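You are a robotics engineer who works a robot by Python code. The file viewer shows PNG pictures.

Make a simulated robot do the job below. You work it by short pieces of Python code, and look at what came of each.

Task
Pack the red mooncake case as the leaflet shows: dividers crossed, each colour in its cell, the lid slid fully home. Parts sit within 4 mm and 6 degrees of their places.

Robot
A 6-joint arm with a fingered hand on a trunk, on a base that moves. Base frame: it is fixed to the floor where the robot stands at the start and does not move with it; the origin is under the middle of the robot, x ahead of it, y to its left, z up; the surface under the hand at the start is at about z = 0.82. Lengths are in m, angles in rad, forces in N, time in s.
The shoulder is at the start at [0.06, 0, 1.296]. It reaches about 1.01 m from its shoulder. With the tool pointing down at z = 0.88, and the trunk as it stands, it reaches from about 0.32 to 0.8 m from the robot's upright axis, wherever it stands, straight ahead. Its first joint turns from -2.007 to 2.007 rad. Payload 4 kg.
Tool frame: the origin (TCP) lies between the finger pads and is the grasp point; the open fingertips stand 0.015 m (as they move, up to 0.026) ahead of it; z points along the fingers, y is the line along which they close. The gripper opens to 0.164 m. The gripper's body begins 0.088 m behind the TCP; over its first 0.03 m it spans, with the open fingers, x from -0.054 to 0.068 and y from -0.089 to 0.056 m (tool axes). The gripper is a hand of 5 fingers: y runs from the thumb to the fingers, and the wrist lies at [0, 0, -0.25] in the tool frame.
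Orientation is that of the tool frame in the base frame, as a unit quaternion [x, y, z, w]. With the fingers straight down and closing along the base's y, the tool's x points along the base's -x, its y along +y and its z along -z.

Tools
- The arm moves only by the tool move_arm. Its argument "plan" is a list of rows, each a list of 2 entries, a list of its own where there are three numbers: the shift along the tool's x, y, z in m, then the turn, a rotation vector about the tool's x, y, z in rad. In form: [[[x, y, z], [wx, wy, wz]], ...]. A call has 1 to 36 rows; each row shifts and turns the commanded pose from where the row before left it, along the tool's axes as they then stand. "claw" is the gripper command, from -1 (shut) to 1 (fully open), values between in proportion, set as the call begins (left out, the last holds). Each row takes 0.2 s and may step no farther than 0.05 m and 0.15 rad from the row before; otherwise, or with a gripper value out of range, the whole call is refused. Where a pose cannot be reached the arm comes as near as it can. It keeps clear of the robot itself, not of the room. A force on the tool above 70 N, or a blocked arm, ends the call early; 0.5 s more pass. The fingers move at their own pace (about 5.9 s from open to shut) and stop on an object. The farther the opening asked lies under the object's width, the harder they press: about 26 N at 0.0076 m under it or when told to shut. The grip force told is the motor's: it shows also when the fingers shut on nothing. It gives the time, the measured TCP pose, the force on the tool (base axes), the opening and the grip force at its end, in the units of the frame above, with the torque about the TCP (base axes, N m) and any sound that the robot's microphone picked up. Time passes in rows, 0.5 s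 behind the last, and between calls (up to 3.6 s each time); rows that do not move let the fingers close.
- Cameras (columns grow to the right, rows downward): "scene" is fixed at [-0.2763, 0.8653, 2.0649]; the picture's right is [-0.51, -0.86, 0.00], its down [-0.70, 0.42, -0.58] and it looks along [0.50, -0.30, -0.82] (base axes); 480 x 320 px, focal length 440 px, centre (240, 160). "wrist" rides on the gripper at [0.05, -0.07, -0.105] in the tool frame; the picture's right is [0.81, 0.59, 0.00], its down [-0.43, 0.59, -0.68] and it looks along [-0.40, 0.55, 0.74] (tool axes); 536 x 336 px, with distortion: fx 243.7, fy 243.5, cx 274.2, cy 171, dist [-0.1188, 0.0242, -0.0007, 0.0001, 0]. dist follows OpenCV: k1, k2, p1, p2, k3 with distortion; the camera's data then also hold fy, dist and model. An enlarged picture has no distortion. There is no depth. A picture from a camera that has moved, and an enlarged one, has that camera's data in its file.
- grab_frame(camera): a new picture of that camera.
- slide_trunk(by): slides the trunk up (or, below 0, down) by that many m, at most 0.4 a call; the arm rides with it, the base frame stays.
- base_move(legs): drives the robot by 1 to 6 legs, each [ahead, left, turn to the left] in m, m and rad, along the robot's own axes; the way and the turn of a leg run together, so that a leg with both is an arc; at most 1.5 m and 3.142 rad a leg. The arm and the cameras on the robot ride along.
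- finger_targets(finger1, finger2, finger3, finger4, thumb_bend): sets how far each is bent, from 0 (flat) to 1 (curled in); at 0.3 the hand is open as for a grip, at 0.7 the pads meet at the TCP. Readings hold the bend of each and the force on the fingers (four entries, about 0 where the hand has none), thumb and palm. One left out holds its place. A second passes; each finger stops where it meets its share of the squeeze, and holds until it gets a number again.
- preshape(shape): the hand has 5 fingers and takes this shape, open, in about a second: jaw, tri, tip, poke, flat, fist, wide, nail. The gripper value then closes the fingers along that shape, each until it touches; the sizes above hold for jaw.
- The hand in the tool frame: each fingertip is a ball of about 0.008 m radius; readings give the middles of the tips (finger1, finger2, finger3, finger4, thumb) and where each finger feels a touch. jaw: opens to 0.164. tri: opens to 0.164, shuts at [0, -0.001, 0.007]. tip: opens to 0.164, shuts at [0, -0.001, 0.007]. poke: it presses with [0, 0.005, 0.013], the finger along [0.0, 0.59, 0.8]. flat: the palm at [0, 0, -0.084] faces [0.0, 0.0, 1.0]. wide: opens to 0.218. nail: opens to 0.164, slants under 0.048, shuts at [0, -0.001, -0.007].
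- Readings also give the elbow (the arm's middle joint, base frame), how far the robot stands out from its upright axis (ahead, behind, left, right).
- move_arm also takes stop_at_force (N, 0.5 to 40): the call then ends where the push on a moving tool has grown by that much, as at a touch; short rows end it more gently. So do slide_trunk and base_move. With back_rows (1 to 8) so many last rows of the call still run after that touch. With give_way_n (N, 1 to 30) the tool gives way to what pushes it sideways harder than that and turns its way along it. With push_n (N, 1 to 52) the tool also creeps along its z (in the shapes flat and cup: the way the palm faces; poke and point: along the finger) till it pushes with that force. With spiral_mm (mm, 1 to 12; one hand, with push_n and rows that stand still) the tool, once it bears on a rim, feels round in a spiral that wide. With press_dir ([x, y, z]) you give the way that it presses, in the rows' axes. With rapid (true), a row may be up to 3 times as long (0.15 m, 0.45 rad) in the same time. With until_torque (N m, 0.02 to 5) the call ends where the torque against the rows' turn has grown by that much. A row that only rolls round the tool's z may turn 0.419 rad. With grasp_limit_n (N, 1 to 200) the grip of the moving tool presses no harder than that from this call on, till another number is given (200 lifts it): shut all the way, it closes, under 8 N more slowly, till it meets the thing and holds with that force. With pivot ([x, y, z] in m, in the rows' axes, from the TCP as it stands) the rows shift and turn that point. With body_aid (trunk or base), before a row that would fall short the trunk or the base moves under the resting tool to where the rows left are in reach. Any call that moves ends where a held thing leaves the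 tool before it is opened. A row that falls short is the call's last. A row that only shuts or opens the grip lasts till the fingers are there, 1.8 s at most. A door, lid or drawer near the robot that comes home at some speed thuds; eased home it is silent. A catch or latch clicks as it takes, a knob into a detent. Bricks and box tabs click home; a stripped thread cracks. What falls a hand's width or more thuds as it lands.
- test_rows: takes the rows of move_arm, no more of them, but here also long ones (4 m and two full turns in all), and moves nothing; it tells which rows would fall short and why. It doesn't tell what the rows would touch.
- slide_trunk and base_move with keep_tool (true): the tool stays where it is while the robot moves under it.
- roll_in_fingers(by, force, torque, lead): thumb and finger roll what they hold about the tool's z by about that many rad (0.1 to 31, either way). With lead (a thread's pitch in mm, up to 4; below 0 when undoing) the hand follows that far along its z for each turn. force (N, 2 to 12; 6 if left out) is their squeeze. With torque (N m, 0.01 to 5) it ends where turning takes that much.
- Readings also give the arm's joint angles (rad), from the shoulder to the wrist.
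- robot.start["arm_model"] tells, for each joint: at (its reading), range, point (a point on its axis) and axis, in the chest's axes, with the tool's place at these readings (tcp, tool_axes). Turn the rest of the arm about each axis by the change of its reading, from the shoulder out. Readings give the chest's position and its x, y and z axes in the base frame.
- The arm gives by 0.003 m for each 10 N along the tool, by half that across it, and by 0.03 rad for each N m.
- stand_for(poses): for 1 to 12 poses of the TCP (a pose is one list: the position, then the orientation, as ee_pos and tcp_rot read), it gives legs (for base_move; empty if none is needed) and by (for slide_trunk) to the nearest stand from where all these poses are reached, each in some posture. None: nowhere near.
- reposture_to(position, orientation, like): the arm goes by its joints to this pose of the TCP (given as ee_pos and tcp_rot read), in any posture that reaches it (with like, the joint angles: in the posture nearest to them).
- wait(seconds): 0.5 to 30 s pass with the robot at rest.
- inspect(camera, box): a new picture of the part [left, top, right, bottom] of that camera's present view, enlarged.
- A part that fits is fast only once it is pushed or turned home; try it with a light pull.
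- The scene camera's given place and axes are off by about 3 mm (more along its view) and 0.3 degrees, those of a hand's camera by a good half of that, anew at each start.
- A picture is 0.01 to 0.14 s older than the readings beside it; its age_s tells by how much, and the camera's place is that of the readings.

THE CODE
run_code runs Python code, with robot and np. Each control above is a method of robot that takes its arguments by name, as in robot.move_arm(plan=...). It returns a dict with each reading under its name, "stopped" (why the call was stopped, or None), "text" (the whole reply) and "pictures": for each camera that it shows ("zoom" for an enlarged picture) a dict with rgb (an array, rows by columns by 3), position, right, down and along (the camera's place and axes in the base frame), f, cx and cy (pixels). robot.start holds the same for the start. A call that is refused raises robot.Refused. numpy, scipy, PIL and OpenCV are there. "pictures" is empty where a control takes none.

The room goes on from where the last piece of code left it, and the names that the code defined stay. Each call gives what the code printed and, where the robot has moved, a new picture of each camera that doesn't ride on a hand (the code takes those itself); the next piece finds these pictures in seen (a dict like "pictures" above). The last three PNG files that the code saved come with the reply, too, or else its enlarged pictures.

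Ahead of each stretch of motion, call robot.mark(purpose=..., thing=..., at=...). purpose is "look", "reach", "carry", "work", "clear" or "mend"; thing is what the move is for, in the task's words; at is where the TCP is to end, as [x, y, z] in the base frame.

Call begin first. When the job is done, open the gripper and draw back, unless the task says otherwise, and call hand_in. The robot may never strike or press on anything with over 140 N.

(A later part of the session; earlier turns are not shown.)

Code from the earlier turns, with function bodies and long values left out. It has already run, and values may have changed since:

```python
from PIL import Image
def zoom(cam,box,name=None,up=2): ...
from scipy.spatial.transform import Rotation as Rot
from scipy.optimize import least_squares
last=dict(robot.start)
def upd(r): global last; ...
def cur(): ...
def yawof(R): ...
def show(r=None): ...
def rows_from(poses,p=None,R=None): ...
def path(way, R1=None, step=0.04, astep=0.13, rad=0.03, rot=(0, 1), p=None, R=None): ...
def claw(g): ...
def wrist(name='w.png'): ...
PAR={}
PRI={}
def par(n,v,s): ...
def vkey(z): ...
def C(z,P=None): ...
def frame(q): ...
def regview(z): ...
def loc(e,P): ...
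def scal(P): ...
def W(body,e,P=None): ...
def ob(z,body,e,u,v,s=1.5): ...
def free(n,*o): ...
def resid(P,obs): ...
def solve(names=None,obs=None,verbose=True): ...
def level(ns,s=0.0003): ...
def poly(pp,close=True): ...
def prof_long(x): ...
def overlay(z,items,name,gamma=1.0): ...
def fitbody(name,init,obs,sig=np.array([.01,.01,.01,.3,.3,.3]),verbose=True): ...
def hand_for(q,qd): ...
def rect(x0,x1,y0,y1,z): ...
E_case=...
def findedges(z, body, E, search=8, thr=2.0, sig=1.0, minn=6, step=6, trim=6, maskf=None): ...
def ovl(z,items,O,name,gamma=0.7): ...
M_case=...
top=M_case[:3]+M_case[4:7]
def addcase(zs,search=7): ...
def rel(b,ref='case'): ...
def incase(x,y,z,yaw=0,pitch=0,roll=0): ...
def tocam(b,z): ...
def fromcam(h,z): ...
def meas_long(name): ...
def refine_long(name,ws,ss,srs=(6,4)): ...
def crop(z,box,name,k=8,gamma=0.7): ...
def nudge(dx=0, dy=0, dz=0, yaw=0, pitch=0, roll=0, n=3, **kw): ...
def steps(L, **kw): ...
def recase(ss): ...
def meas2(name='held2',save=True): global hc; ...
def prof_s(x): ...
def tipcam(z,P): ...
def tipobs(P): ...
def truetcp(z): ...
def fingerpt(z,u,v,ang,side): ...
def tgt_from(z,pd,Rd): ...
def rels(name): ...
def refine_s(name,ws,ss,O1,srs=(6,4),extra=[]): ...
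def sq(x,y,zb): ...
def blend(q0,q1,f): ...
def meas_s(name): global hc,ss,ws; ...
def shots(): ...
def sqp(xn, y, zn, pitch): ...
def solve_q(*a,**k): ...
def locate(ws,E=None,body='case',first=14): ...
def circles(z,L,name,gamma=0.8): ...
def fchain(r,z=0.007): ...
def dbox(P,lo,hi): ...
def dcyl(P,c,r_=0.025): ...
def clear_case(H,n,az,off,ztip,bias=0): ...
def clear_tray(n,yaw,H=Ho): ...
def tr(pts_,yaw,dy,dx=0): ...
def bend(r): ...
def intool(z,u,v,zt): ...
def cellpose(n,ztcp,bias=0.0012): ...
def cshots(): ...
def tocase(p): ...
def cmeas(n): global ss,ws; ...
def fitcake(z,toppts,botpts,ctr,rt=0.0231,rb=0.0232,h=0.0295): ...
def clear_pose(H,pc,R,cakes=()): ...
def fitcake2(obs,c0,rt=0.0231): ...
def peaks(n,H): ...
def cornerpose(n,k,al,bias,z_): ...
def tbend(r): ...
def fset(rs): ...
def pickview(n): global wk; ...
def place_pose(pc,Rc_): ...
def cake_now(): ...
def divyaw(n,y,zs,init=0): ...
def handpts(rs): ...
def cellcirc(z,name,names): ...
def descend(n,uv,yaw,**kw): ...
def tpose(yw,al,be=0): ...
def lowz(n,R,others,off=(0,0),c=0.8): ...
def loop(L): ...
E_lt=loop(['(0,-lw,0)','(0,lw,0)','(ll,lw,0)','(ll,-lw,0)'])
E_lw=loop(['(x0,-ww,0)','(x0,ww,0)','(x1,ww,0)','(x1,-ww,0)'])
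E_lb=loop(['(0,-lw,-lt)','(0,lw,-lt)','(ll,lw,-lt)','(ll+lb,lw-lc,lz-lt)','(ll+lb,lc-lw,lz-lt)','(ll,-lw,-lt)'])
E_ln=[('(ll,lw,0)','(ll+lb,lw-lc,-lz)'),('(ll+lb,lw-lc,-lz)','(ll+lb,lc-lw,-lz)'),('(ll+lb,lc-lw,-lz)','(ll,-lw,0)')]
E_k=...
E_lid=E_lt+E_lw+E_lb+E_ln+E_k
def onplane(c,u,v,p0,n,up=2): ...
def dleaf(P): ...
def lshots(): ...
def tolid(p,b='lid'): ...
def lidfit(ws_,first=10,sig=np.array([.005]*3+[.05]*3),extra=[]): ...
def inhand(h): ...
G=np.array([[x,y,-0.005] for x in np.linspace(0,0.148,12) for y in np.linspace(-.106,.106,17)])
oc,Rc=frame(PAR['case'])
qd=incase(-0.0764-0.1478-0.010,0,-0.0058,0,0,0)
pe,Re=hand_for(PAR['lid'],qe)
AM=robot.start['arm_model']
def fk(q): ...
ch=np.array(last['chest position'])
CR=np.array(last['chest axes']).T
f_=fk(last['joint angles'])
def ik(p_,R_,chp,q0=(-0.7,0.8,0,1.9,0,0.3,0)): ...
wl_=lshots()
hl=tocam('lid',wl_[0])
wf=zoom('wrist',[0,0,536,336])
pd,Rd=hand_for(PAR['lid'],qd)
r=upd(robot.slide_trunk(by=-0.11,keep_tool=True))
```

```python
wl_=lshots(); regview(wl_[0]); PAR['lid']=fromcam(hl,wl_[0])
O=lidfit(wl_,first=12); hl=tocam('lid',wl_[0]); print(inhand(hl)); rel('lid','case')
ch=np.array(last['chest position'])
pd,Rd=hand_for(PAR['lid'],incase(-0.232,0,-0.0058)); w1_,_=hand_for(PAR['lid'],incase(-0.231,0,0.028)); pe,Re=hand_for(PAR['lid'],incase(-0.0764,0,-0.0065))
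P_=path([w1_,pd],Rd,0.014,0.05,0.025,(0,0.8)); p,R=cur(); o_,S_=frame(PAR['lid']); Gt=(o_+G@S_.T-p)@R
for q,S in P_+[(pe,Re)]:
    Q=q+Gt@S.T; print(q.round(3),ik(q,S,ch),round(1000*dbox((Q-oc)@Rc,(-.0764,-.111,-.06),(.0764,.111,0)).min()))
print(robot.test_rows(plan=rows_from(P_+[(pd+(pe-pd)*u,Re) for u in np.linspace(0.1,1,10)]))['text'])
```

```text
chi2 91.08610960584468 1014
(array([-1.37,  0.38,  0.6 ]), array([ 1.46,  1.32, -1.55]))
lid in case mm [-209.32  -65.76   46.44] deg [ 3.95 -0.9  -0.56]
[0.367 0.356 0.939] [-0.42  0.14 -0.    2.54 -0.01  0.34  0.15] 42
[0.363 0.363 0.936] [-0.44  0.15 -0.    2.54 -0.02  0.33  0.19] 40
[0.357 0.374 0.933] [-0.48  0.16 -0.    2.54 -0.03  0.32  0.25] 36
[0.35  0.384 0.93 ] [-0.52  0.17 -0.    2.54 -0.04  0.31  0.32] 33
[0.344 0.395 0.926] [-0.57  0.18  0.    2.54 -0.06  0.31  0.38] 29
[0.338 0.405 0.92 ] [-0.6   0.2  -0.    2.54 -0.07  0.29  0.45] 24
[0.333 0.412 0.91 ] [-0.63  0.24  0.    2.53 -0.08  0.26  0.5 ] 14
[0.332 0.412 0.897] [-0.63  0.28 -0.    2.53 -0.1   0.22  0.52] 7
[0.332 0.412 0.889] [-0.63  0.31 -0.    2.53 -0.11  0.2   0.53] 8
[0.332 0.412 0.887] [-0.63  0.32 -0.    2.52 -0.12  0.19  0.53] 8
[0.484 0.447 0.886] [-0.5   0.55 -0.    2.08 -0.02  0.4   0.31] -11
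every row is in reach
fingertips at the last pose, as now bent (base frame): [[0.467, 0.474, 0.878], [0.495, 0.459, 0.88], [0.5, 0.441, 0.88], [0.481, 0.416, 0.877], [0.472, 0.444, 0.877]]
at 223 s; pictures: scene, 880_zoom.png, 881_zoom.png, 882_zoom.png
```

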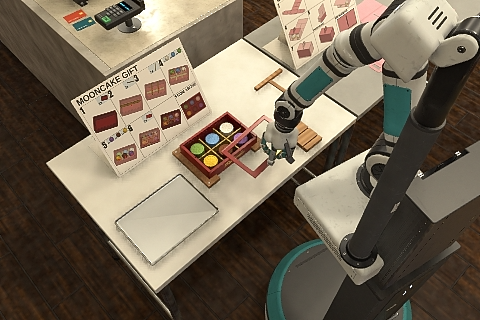

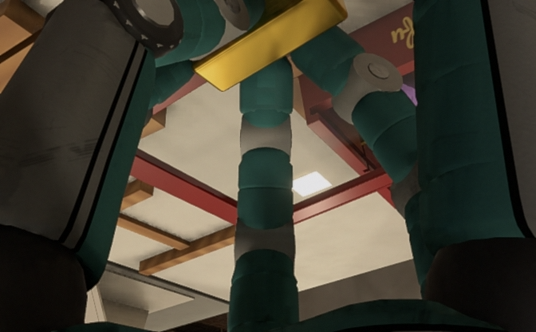

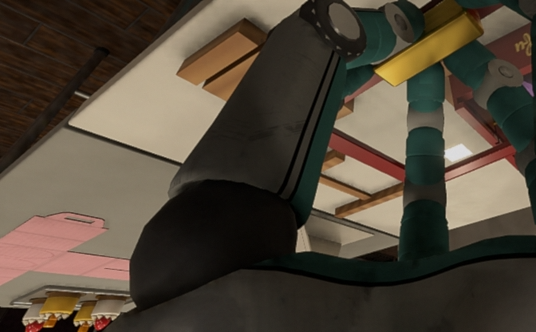

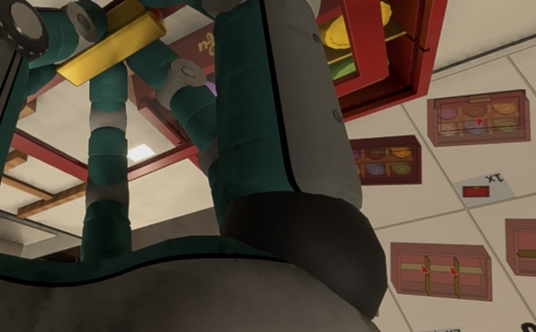

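```python
robot.mark(purpose='carry',thing='lid',at=list(map(float,pd)))
r=upd(robot.move_arm(plan=rows_from(P_))); show(); print([l for l in r['text'].split('\n') if 'reach' in l or 'joint ang' in l])
wl_=lshots(); regview(wl_[0]); PAR['lid']=fromcam(hl,wl_[0])
O=lidfit(wl_,first=12); hl=tocam('lid',wl_[0]); print(inhand(hl)); rel('lid','case')
E_gr=[e for s in ('','-') for e in [('(-a,%s(b-wb),0)'%s,'(-a,%s(b-wb),-g1)'%s),('(-a,%s(b-wb),-g1)'%s,'(-a,%s(b-wb+ld),-g1)'%s),('(-a,%s(b-wb+ld),-g1)'%s,'(-a,%s(b-wb+ld),-g2)'%s),('(-a,%sb,0)'%s,'(-a,%sb,-0.05)'%s)]]
EC=E_case[:16]+E_case[20:]+E_gr
wn1=zoom('wrist',[415,150,485,205]); wn2=zoom('wrist',[230,190,350,265]); sl=zoom('scene',[195,125,285,205])
overlay(wn1,[('lid',E_lid),('case',EC)],'o1.png',0.7); overlay(wn2,[('lid',E_lid),('case',EC)],'o2.png',0.7); overlay(sl,[('lid',E_lid),('case',EC)],'o3.png')
```

```text
t 225.8 stop None p [0.3304 0.4105 0.8877] yaw -78.30 z [ 0.1029  0.0475 -0.9936] F [-0.2, 0.2, -1.2] T [-0.03, 0.09, 0.0] gap 0.0158 ff 21.6 [3.2, 8.7, 9.3, 6.8, 15.1, 0.1]
    touch: [[0.0256, -0.0081, 0.0073], [0.01, 0.0081, 0.0068], [-0.0085, 0.0093, 0.0065], [-0.0241, -0.006, 0.0075], [0.0004, -0.0085, 0.0082]]
['joint angles: [-0.627, 0.312, 0.0, 2.538, -0.115, 0.18, 0.524]']
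chi2 218.11554827390313 962
(array([-1.6 ,  0.38,  0.97]), array([ 1.44,  1.78, -1.58]))
lid in case mm [-231.79    0.97   -5.48] deg [0.36 0.09 0.13]
at 226 s; pictures: scene, o1.png, o2.png, o3.png
```

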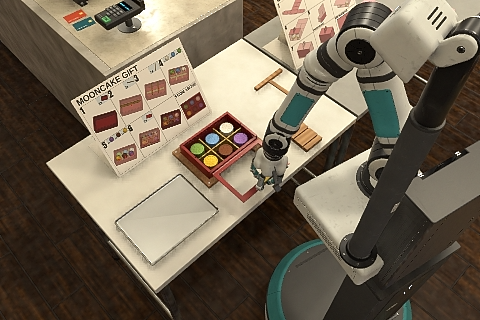

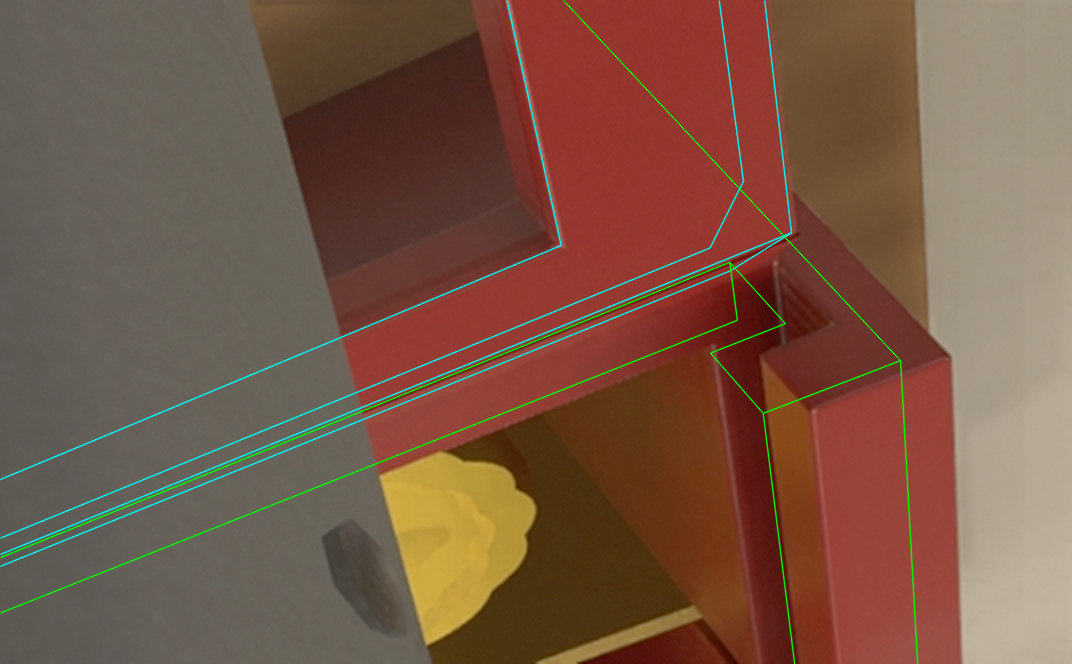

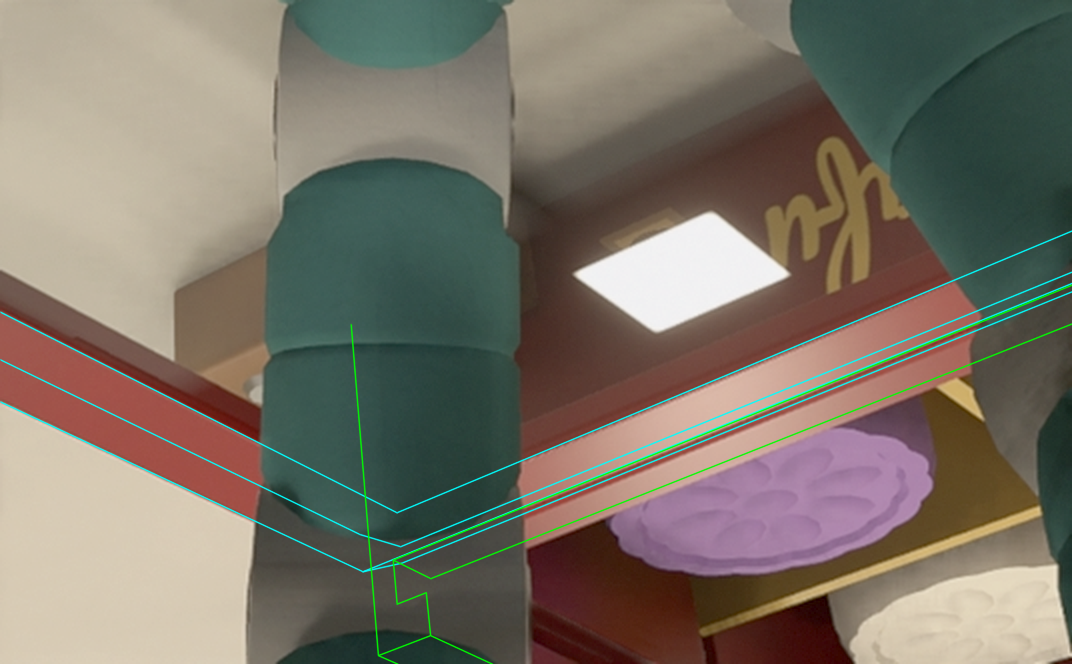

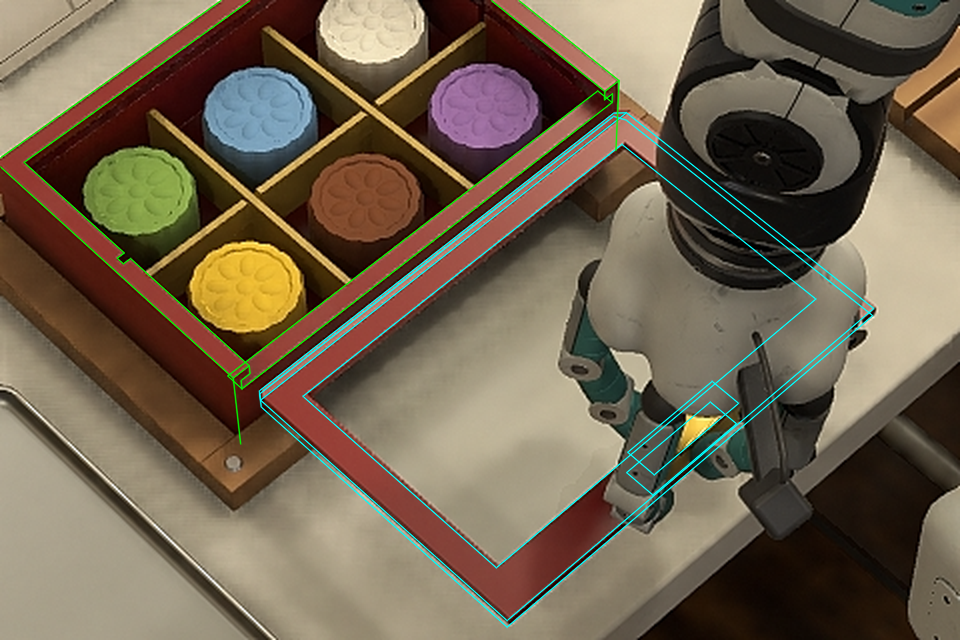

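```python
wn1=zoom('wrist',[440,160,490,195]); 
def sv(z,name,g=0.75): Image.fromarray((255*(z['rgb']/255.)**g).astype(np.uint8)).resize((z['rgb'].shape[1]*2,z['rgb'].shape[0]*2),Image.LANCZOS).save(name)
sv(wn1,'o1.png'); sA=zoom('scene',[195,128,275,181]); sv(sA,'o2.png'); sB=zoom('scene',[200,155,280,208]); wn3=zoom('wrist',[400,130,536,260]); overlay(wn3,[('lid',E_lid),('case',EC)],'o3.png',0.7)
```

```text
at 226 s; pictures: o1.png, o2.png, o3.png
```

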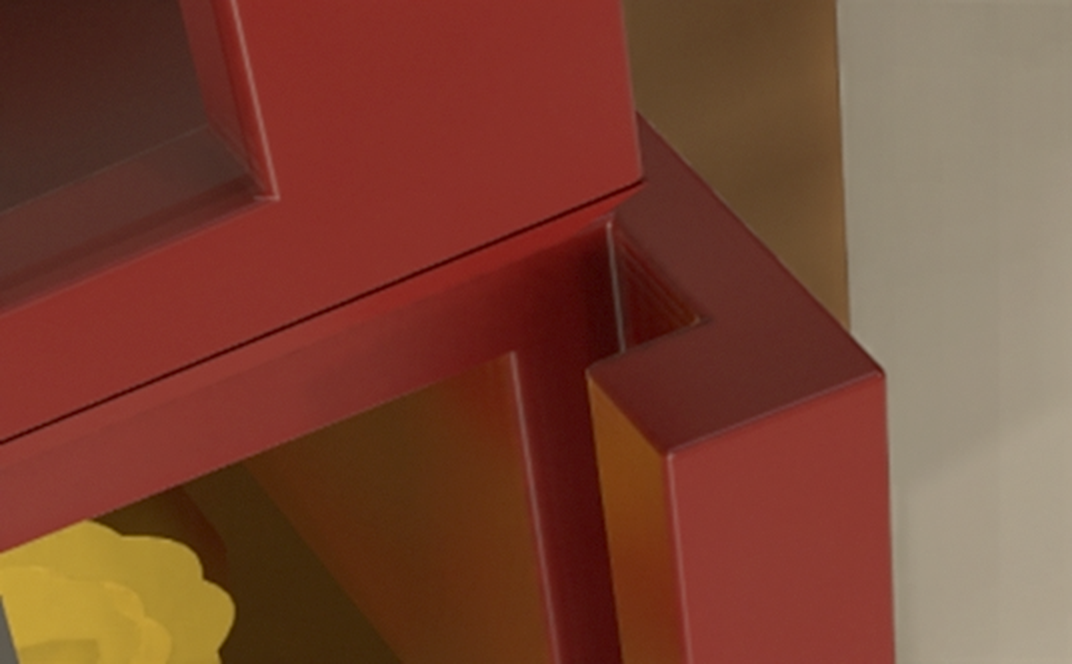

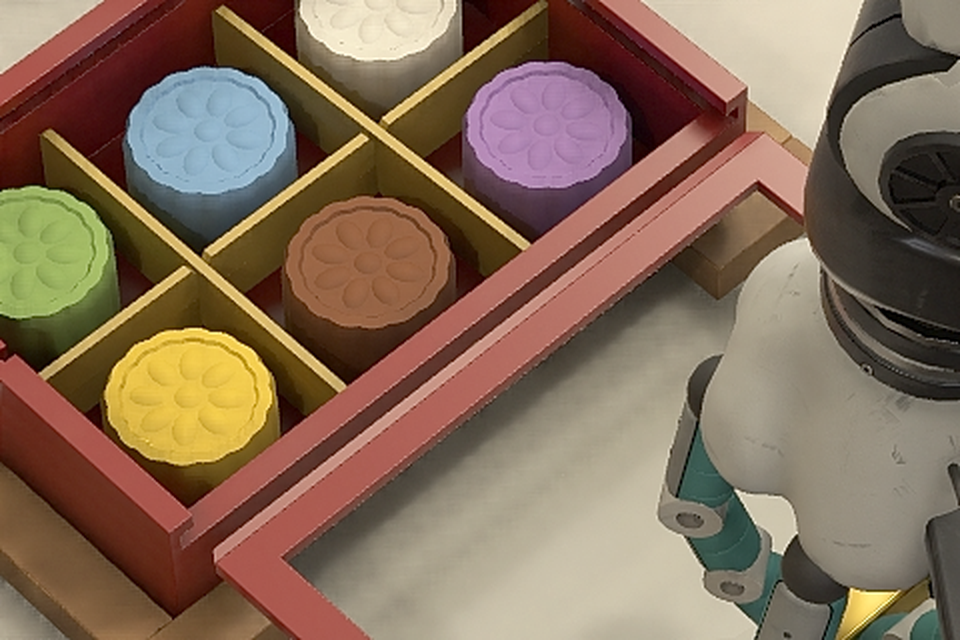

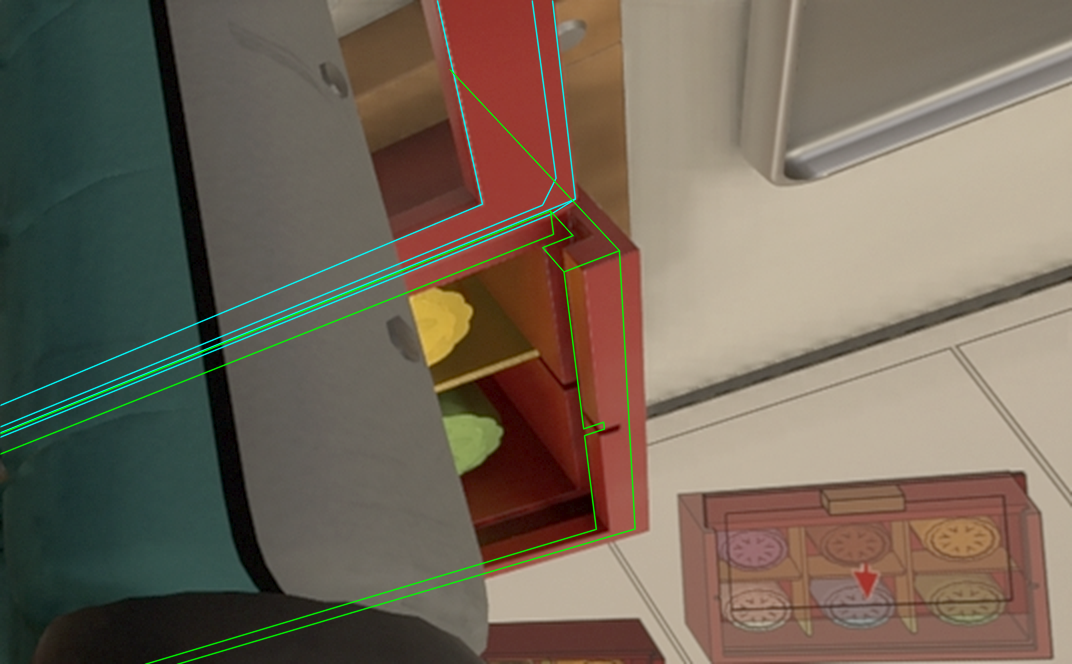

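```python
vk=vkey(wl_[0]); PRI[vk]=(np.zeros(6),np.array([.002]*3+[.005]*3))
def po(z,b,L,s=2.): return [(z,b,e,np.array([u,v],float),s) for e,u,v in L]
OP=po(wn1,'case',[('(-a,b,0)',886,373),('(-a,b-wb,0)',670,455),('(-a,b-wb,-g1)',587,369),('(-a,b-wb+ld,-g1)',703,321),('(-a,b-wb+ld,-g2)',611,219),('(wa-a,b-wb,-g2)',513,351)],3)+po(wn3,'case',[('(a,b,0)',649,531)])
solve([vk],OP); PAR['lid']=fromcam(hl,wl_[0]); rel('lid','case')
E_wc=[top[0],top[1],top[5],M_case[9],('(-a,b,0)','(-a,b,-0.02)')]
E_wl=[E_lt[1],E_lt[3],E_lb[0],E_lw[0],E_k[2]]
E_sl=[E_lt[0],E_lt[2],E_lt[3],E_lb[1],E_lw[1],E_ln[1],('(x1,ww,-lt)','(x1,-ww,-lt)'),E_lw[0]]
def joint(WS,SS,extra=[],srs=(6,4)):
    vk=vkey(WS[0]); PRI[vk]=(np.zeros(6),np.array([.002]*3+[.005]*3)); PRI['lid']=(PAR['lid'].copy(),np.array([.005]*3+[.05]*3))
    for sr in srs:
        O=list(extra)
        for z in WS: O+=findedges(z,'lid',E_wl,search=sr,minn=10)+findedges(z,'case',E_wc,search=sr,minn=10)
        for z in SS: O+=findedges(z,'lid',E_sl,search=min(sr,5),minn=10)
        (solve if sr==srs[-1] else solve_q)(['lid',vk],O,False)
    print(PAR[vk]); rel('lid','case')
    print('nose mid-thickness L/R',[tocase(W('lid','(ll+lb,%slw,-lt/2)'%s)) for s in ('','-')]); return O
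recase([sA,zoom('scene',[168,135,248,188]),zoom('scene',[195,105,275,158])])
OP+=po(wn1,'lid',[('(ll,lw,0)',641,180),('(x1,ww,0)',276,198)],3)
O=joint(wl_+[wn2,wn3],[sA,sB],OP); hl=tocam('lid',wl_[0]); print(inhand(hl))
overlay(wn1,[('lid',E_lid),('case',EC)],'o1.png',0.7); ovl(wn2,[('lid',E_lid),('case',EC)],O,'o2.png',0.7); ovl(sA,[('lid',E_lid),('case',EC)],O,'o3.png')
```

```text
v0.2409_0.4431_0.9841 [ 0.0001 -0.0024 -0.0007 -0.0009  0.001  -0.0007] +- [0.0011 0.0009 0.001  0.0041 0.0028 0.0025]
chi2 14.357958895118067 14
lid in case mm [-232.44   -1.5    -6.27] deg [0.32 0.16 0.09]
chi2 4.282279893949076 1176
chi2 4.546328695774227 1195
case in case0 mm [-0.54 -0.97  0.  ] deg [-0.02  0.   -0.  ]
chi2 137.83198271671287 1811
[ 0.0007 -0.0026 -0.0009 -0.0004  0.0014  0.0012]
lid in case mm [-231.3    -1.18   -7.18] deg [ 0.34 -0.23 -0.06]
nose mid-thickness L/R [array([-84.2, 105.6,  -9.2]), array([ -83. , -106.2,   -9. ])]
(array([-1.09,  0.85,  0.2 ]), array([ 1.36,  1.37, -1.76]))
at 226 s; pictures: o1.png, o2.png, o3.png
```

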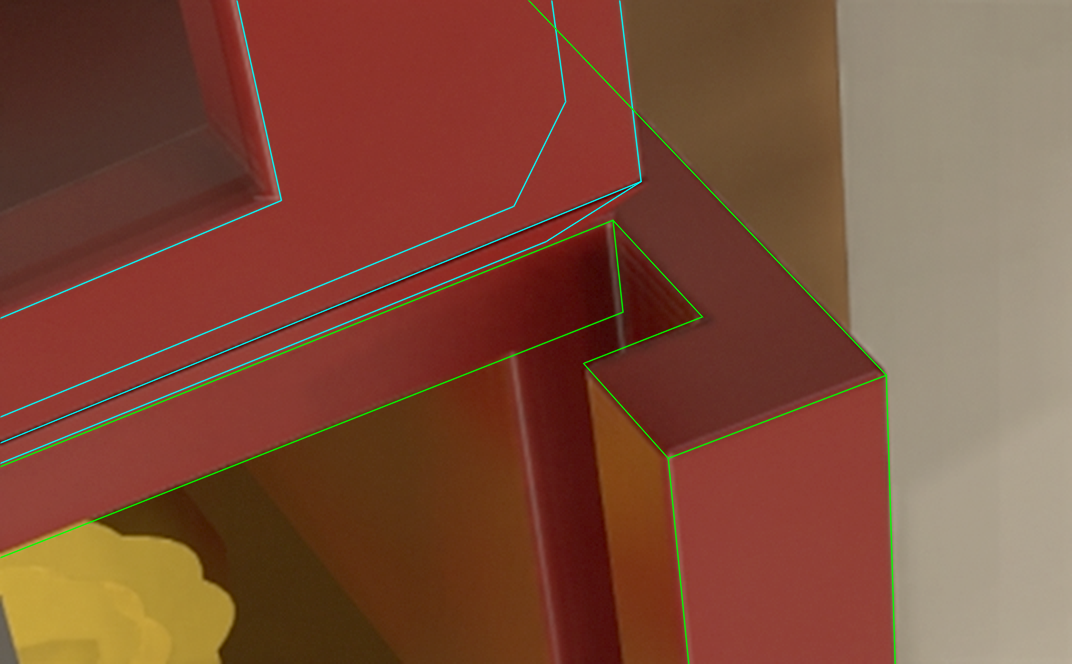

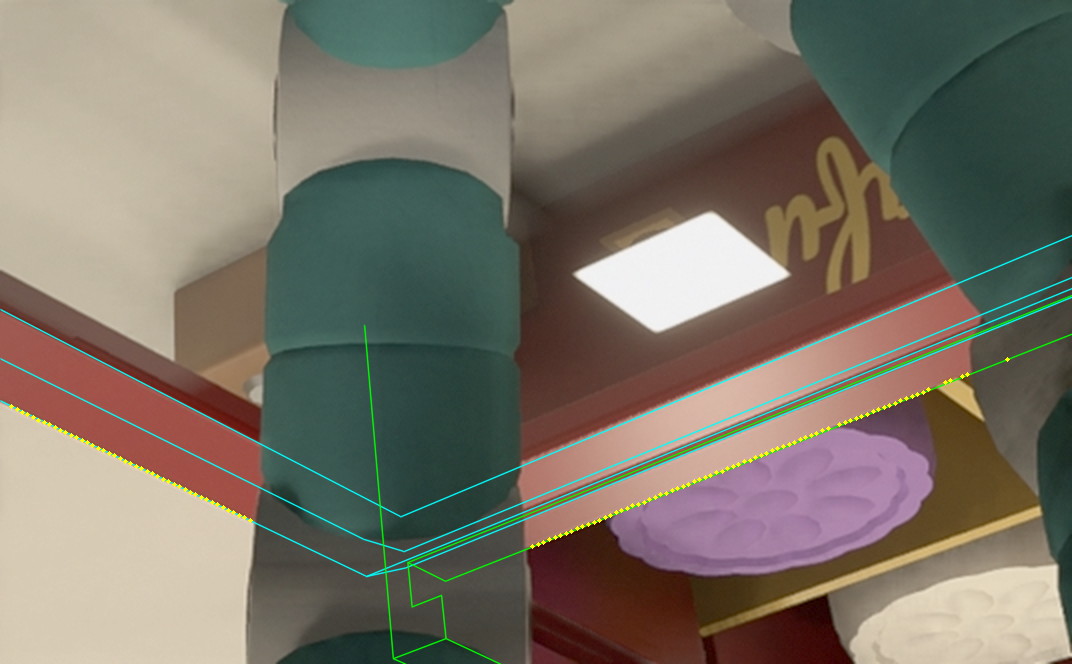

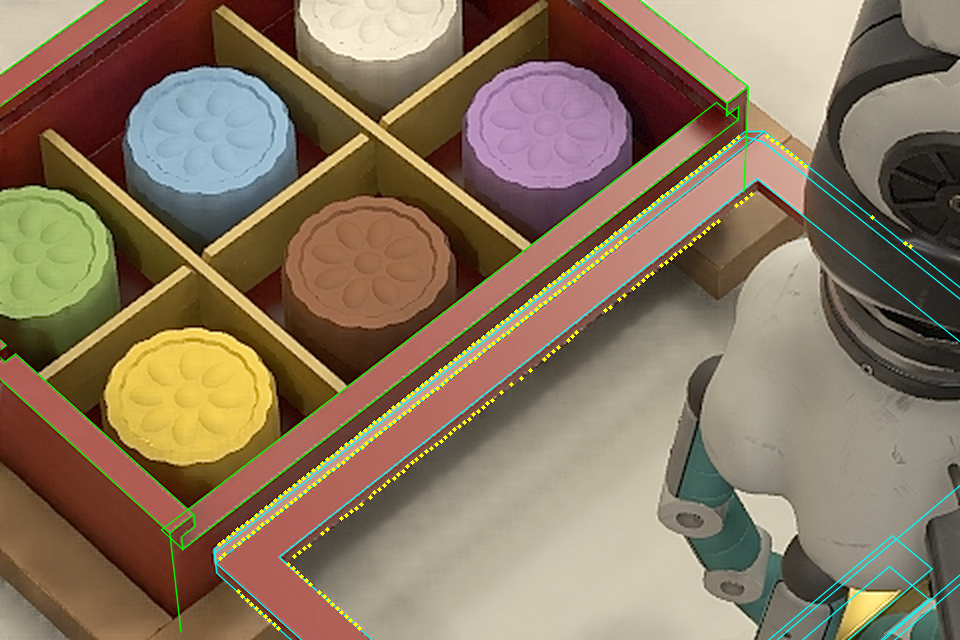

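```python
pe,Re=hand_for(PAR['lid'],incase(-0.0764,0,-0.0066))
robot.mark(purpose='work',thing='lid',at=list(map(float,pe)))
r=steps([(x,1.0*x/22,0.3*x/22,-0.25*x/22) for x in (1.5,4,6.5,9,11.5,14,17,20,22)],stop_at_force=5)
print([l for l in r['text'].split('\n') if 'reach' in l or 'joint ang' in l])
def lmeas():
    global wl_,wn1,wn2,wn3,sA,sB,hl
    wl_=lshots(); regview(wl_[0]); PAR[vkey(wl_[0])]=PAR[vk].copy(); PAR['lid']=fromcam(hl,wl_[0])
    wn1=zoom('wrist',[415,100,515,200]); wn2=zoom('wrist',[230,190,350,265]); wn3=zoom('wrist',[400,130,536,260]); sA=zoom('scene',[195,128,275,181]); sB=zoom('scene',[190,150,270,203])
lmeas(); sv(wn1,'o1.png'); sv(sA,'o2.png'); overlay(wn3,[('lid',E_lid),('case',EC)],'o3.png',0.7)
```

```text
t 228.1 stop None p [0.352  0.418  0.8858] yaw -78.61 z [ 0.1021  0.0429 -0.9938] F [-0.2, 0.3, -0.8] T [0.01, 0.05, -0.01] gap 0.0158 ff 21.7 [3.3, 8.6, 9.3, 6.9, 15.0, 0.0]
    touch: [[0.026, -0.0082, 0.008], [0.0099, 0.0075, 0.0076], [-0.009, 0.0082, 0.0066], [-0.0237, -0.0071, 0.0067], [0.0002, -0.0078, 0.0089]]
['joint angles: [-0.607, 0.344, 0.0, 2.475, -0.091, 0.213, 0.489]']
at 228 s; pictures: scene, o1.png, o2.png, o3.png
```

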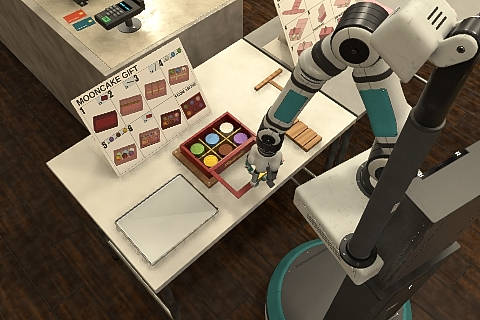

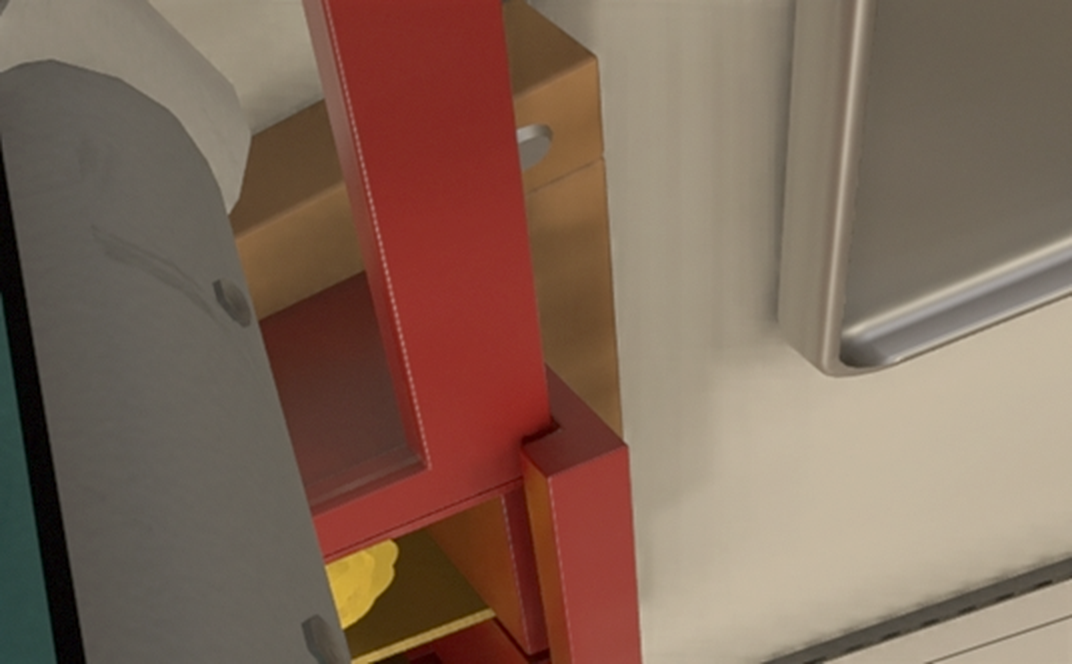

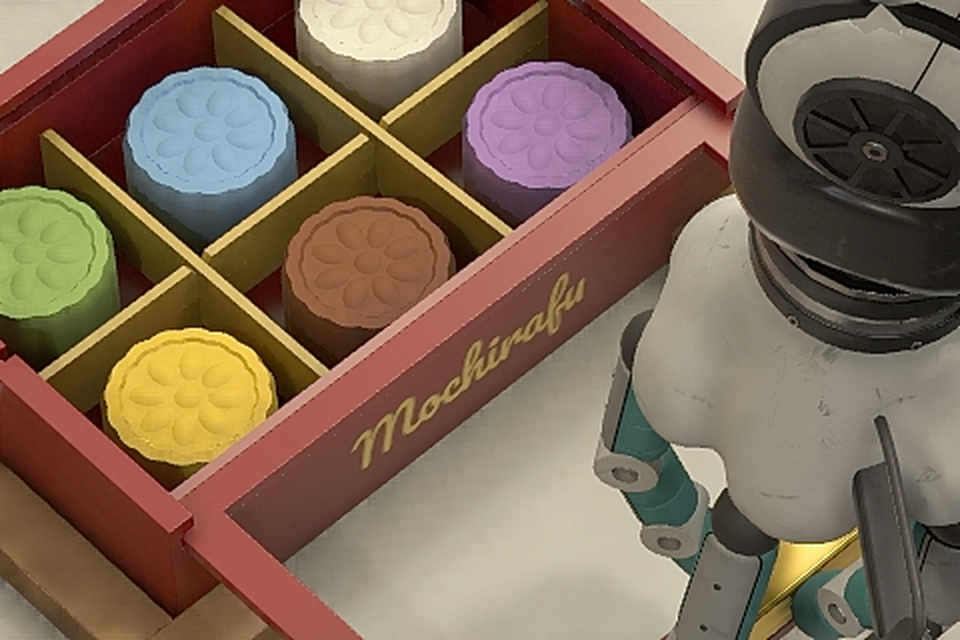

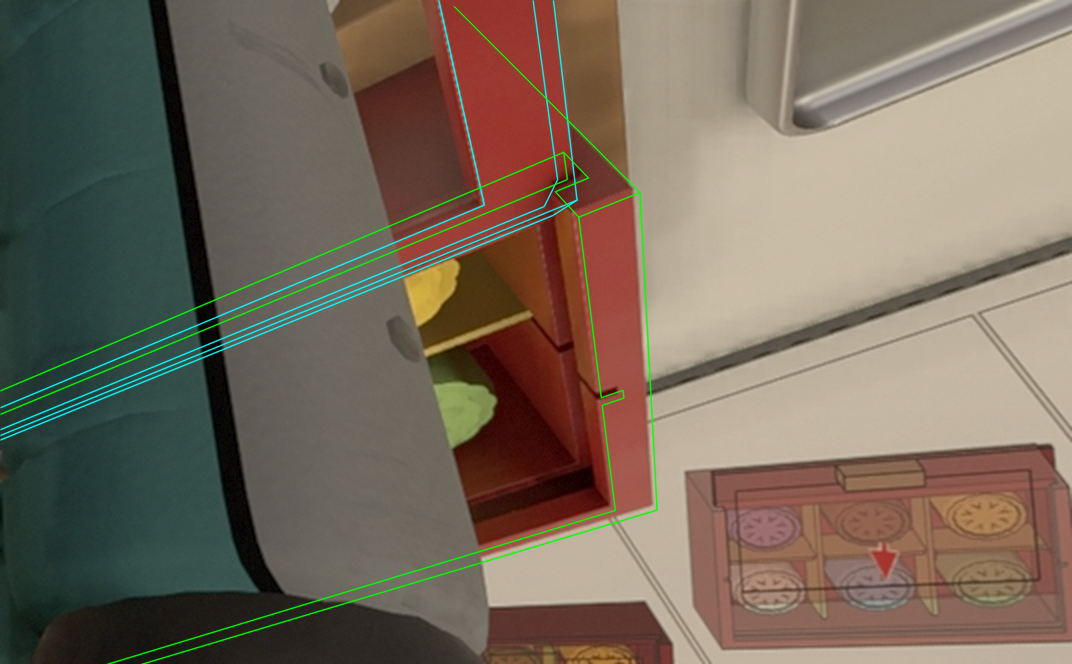

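```python
vk=vkey(wl_[0]); PRI[vk]=(np.zeros(6),np.array([.002]*3+[.005]*3))
OP=po(wn1,'case',[('(-a,b,0)',627,446),('(-a,b-wb,0)',549,476),('(-a,b-wb,-g1)',521,446)],2)+po(wn3,'case',[('(a,b,0)',653,506)])
solve_q([vk],OP); PAR['lid']=fromcam(hl,wl_[0])
E_wc=[top[0],top[1],top[5]]; E_wl=[E_lt[1],E_lt[3],E_lb[0],E_lw[0],E_k[2],E_ln[1]]; E_sl=[E_lt[2],E_lb[1],E_lw[1],E_ln[1],E_lw[0],E_lt[0]]
O=joint(wl_+[wn1,wn2,wn3],[sA,sB],OP); hl=tocam('lid',wl_[0]); print(inhand(hl))
pe,Re=hand_for(PAR['lid'],incase(-0.0764,0,-0.0067)); print(tocase(pe)-tocase(cur()[0]),np.degrees(Rot.from_matrix(Rc.T@Re@cur()[1].T@Rc).as_rotvec()))
overlay(wn3,[('lid',E_lid),('case',EC)],'o1.png',0.7)
```

```text
chi2 249.06891851516377 1886
[-0.0002 -0.0023 -0.0001  0.0009 -0.0003 -0.0002]
lid in case mm [-209.77    1.01   -7.4 ] deg [-0.16 -0.14  0.13]
nose mid-thickness L/R [array([-61.8, 106.5,  -9.4]), array([ -62.3, -105.3,   -9.8])]
(array([-1.36,  0.36,  0.58]), array([ 1.46,  1.4 , -1.47]))
[133.4  -1.    0.7] [-0.127   0.1339  0.1588]
at 228 s; pictures: o1.png
```

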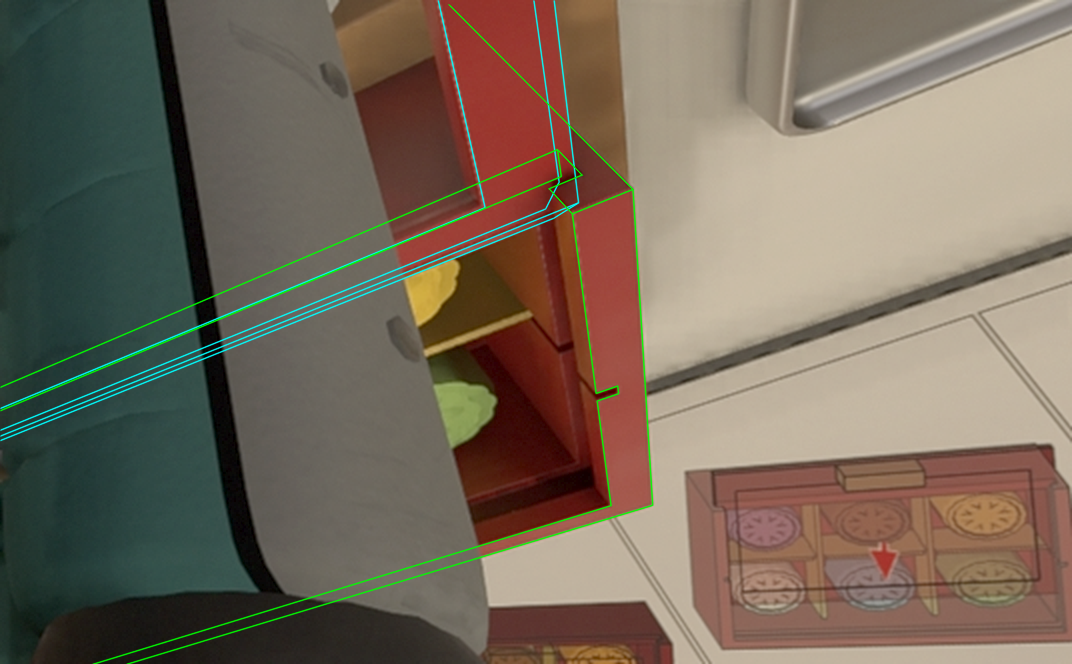

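```python
xs=[3]+list(np.arange(8,124,5.))+[127,130,132,133.5,135,136.2,137.4]
r=steps([(x,-0.6*min(1,x/60),0.6*min(1,x/60)) for x in xs],stop_at_force=7)
print(r['text'])
lmeas(); wf=zoom('wrist',[200,0,536,260]); sv(wf,'o1.png'); zs=zoom('scene',[168,100,278,190]); sv(zs,'o2.png',0.9); wn1=zoom('wrist',[400,0,490,60]); sv(wn1,'o3.png')
```

```text
t 235.0 stop None p [0.4846 0.4463 0.8892] yaw -78.60 z [ 0.0965  0.0423 -0.9944] F [-5.9, -0.3, -0.5] T [-0.12, 0.04, 0.08] gap 0.0161 ff 15.1 [2.5, 3.5, 4.4, 8.5, 10.7, 0.0]
    touch: [[0.0251, -0.0088, 0.0078], [0.0082, 0.0076, 0.0062], [-0.0086, 0.0083, 0.0079], [-0.0257, -0.0079, 0.0117], [-0.0003, -0.0076, 0.0093]]
time: 235.0
ee_pos: [0.4846, 0.4463, 0.8892]
tcp_rot: [0.632, 0.773, 0.047, 0.024]
force: [-5.9, -0.3, -0.5]
ft_torque: [-0.12, 0.04, 0.08]
finger_gap: 0.0161
finger_force: 15.1
shape: fingers
bend: [0.57, 0.66, 0.65, 0.58, 0.69]
finger forces: [2.5, 3.5, 4.4, 8.5, 10.7, 0.0]
fingertips: [[0.0311, -0.0128, 0.0072], [0.0086, 0.014, 0.0071], [-0.0091, 0.0139, 0.0077], [-0.0308, -0.0098, 0.0081], [0.0003, -0.0133, 0.0074]]
touch: [[0.0251, -0.0088, 0.0078], [0.0082, 0.0076, 0.0062], [-0.0086, 0.0083, 0.0079], [-0.0257, -0.0079, 0.0117], [-0.0003, -0.0076, 0.0093]]
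joint angles: [-0.492, 0.545, 0.0, 2.077, -0.021, 0.414, 0.304]
elbow: [0.2509, 0.3245, 1.4725]
joints allow a turn about the tool's z of: [2.618, -3.316]
trunk travel left (down, up): [-0.714, 0.276]
robot x, y, heading: [-0.003, 0.2258, -0.01]
stands out: [0.536, 0.308, 0.308, 0.308]
chest position: [0.0022, 0.2267, 1.1876]
chest axes: [[1.0, -0.0071, -0.0007], [0.0071, 1.0, -0.0017], [0.0007, 0.0017, 1.0]]
at 235 s; pictures: scene, o1.png, o2.png, o3.png
```

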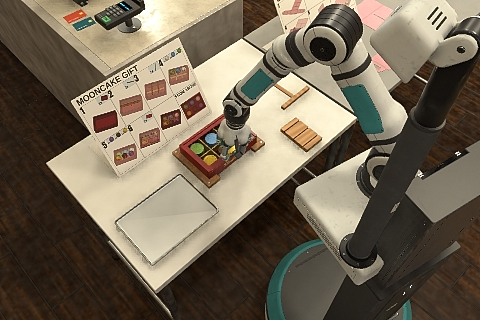

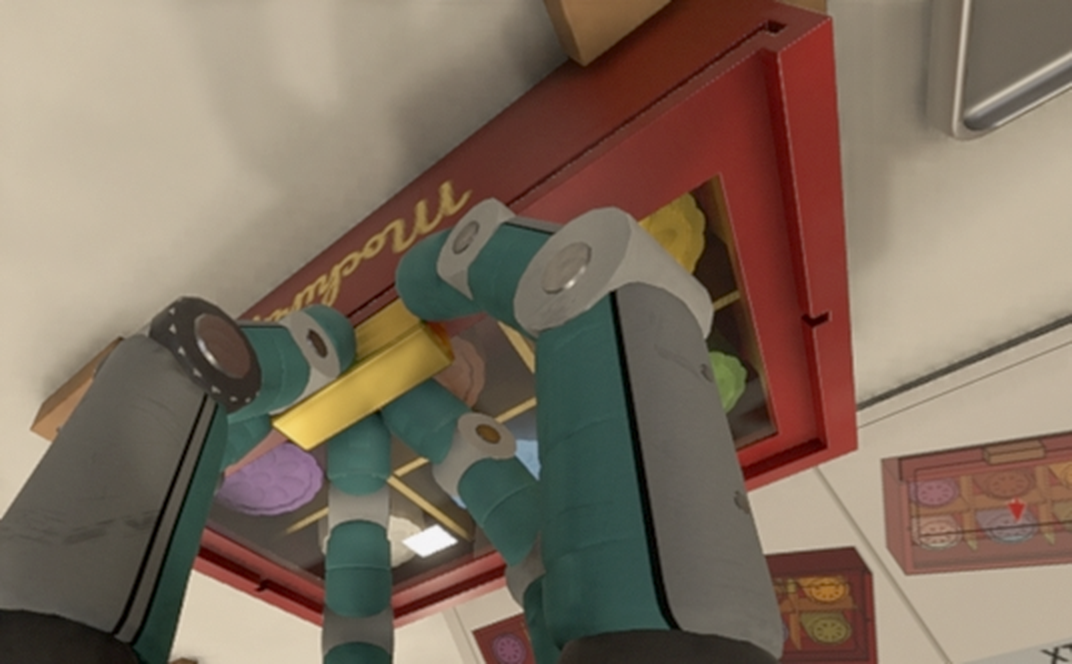

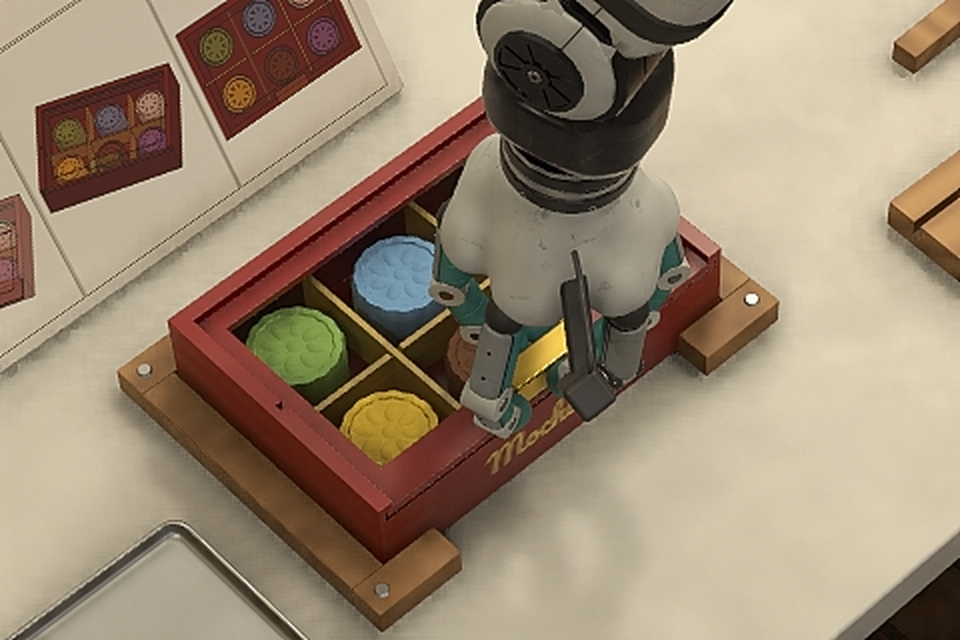

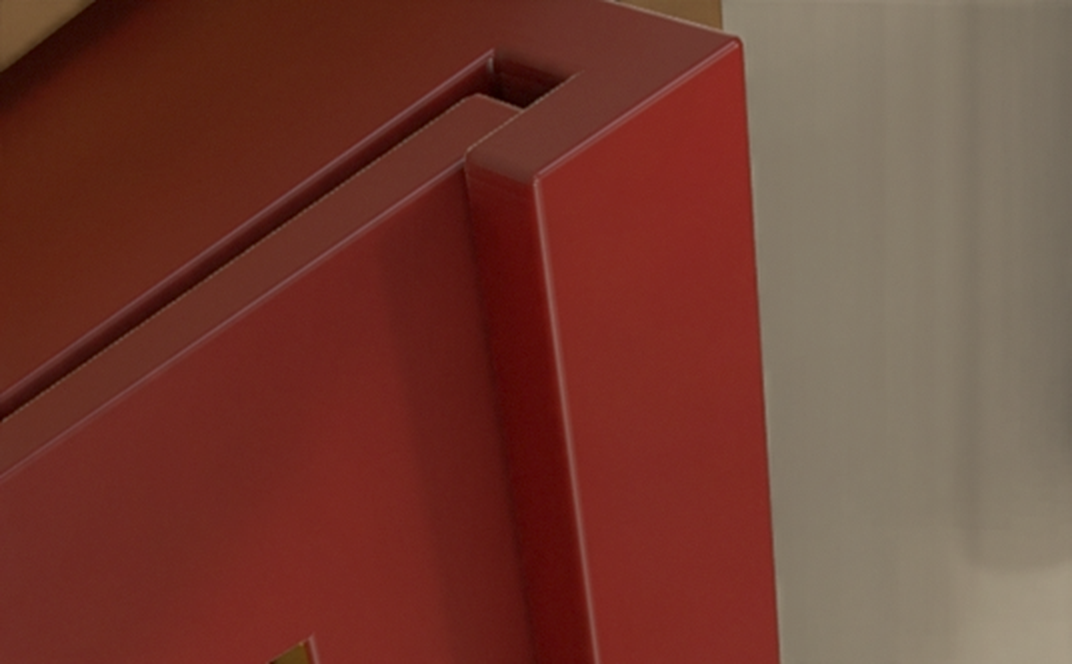

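```python
recase([zoom('scene',[168,135,248,188]),zoom('scene',[195,105,275,158])])
vk=vkey(wl_[0]); PRI[vk]=(np.zeros(6),np.array([.002]*3+[.005]*3))
OP=po(wn1,'case',[('(-a,b,0)',743,38),('(-a,b-wb,0)',536,180),('(-a,b-wb,-g1)',464,151),('(-a,b-wb+ld,-g1)',581,72),('(-a,b-wb+ld,-g2)',493,49)],3)+po(wf,'case',[('(a,b,0)',858,448),('(a,-b,0)',393,622)])
solve_q([vk],OP[:-1]); PAR['lid']=fromcam(hl,wl_[0])
OP=OP[:-1]+po(wn1,'lid',[('(0,lw,-lt)',478,92),('(x0,ww,0)',313,634)],3)+po(wf,'lid',[('(x1,ww,0)',776,434),('(k1,-kw,kh)',305,451)])
solve_q(['lid'],OP)
E_wc=[top[0],top[1],top[2],top[5]]; E_wl=[E_lw[0],E_k[2],('(x0,ww,-lt)','(x1,ww,-lt)')]; E_sl=[E_lw[1],E_lw[0]]
O=joint(wl_+[wn2,wn3],[sA,sB],OP)
overlay(wn1,[('lid',E_lid),('case',EC)],'o1.png',0.7); overlay(wf,[('lid',E_lid),('case',EC)],'o2.png',0.7); sv(zoom('scene',[175,115,235,160]),'o3.png',0.7)
```

```text
chi2 39.47198394316698 442
chi2 20.78354200770527 444
case in case0 mm [ 1.06 -0.6   0.  ] deg [ 0.01  0.   -0.  ]
  big False case (-a,b-wb+ld,-g1) [581.  72.] [-10.5   2.5]
  big False lid (0,lw,-lt) [478.  92.] [-11.1   5.3]
chi2 104.46673961273814 1199
[0.0002 0.0002 0.001  0.0023 0.002  0.0037]
lid in case mm [-75.96  -0.52  -5.21] deg [-0.29 -0.65 -0.62]
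nose mid-thickness L/R [array([ 72.3, 104.6,  -7.2]), array([  71.2, -107.2,   -4.9])]
at 235 s; pictures: o1.png, o2.png, o3.png
```

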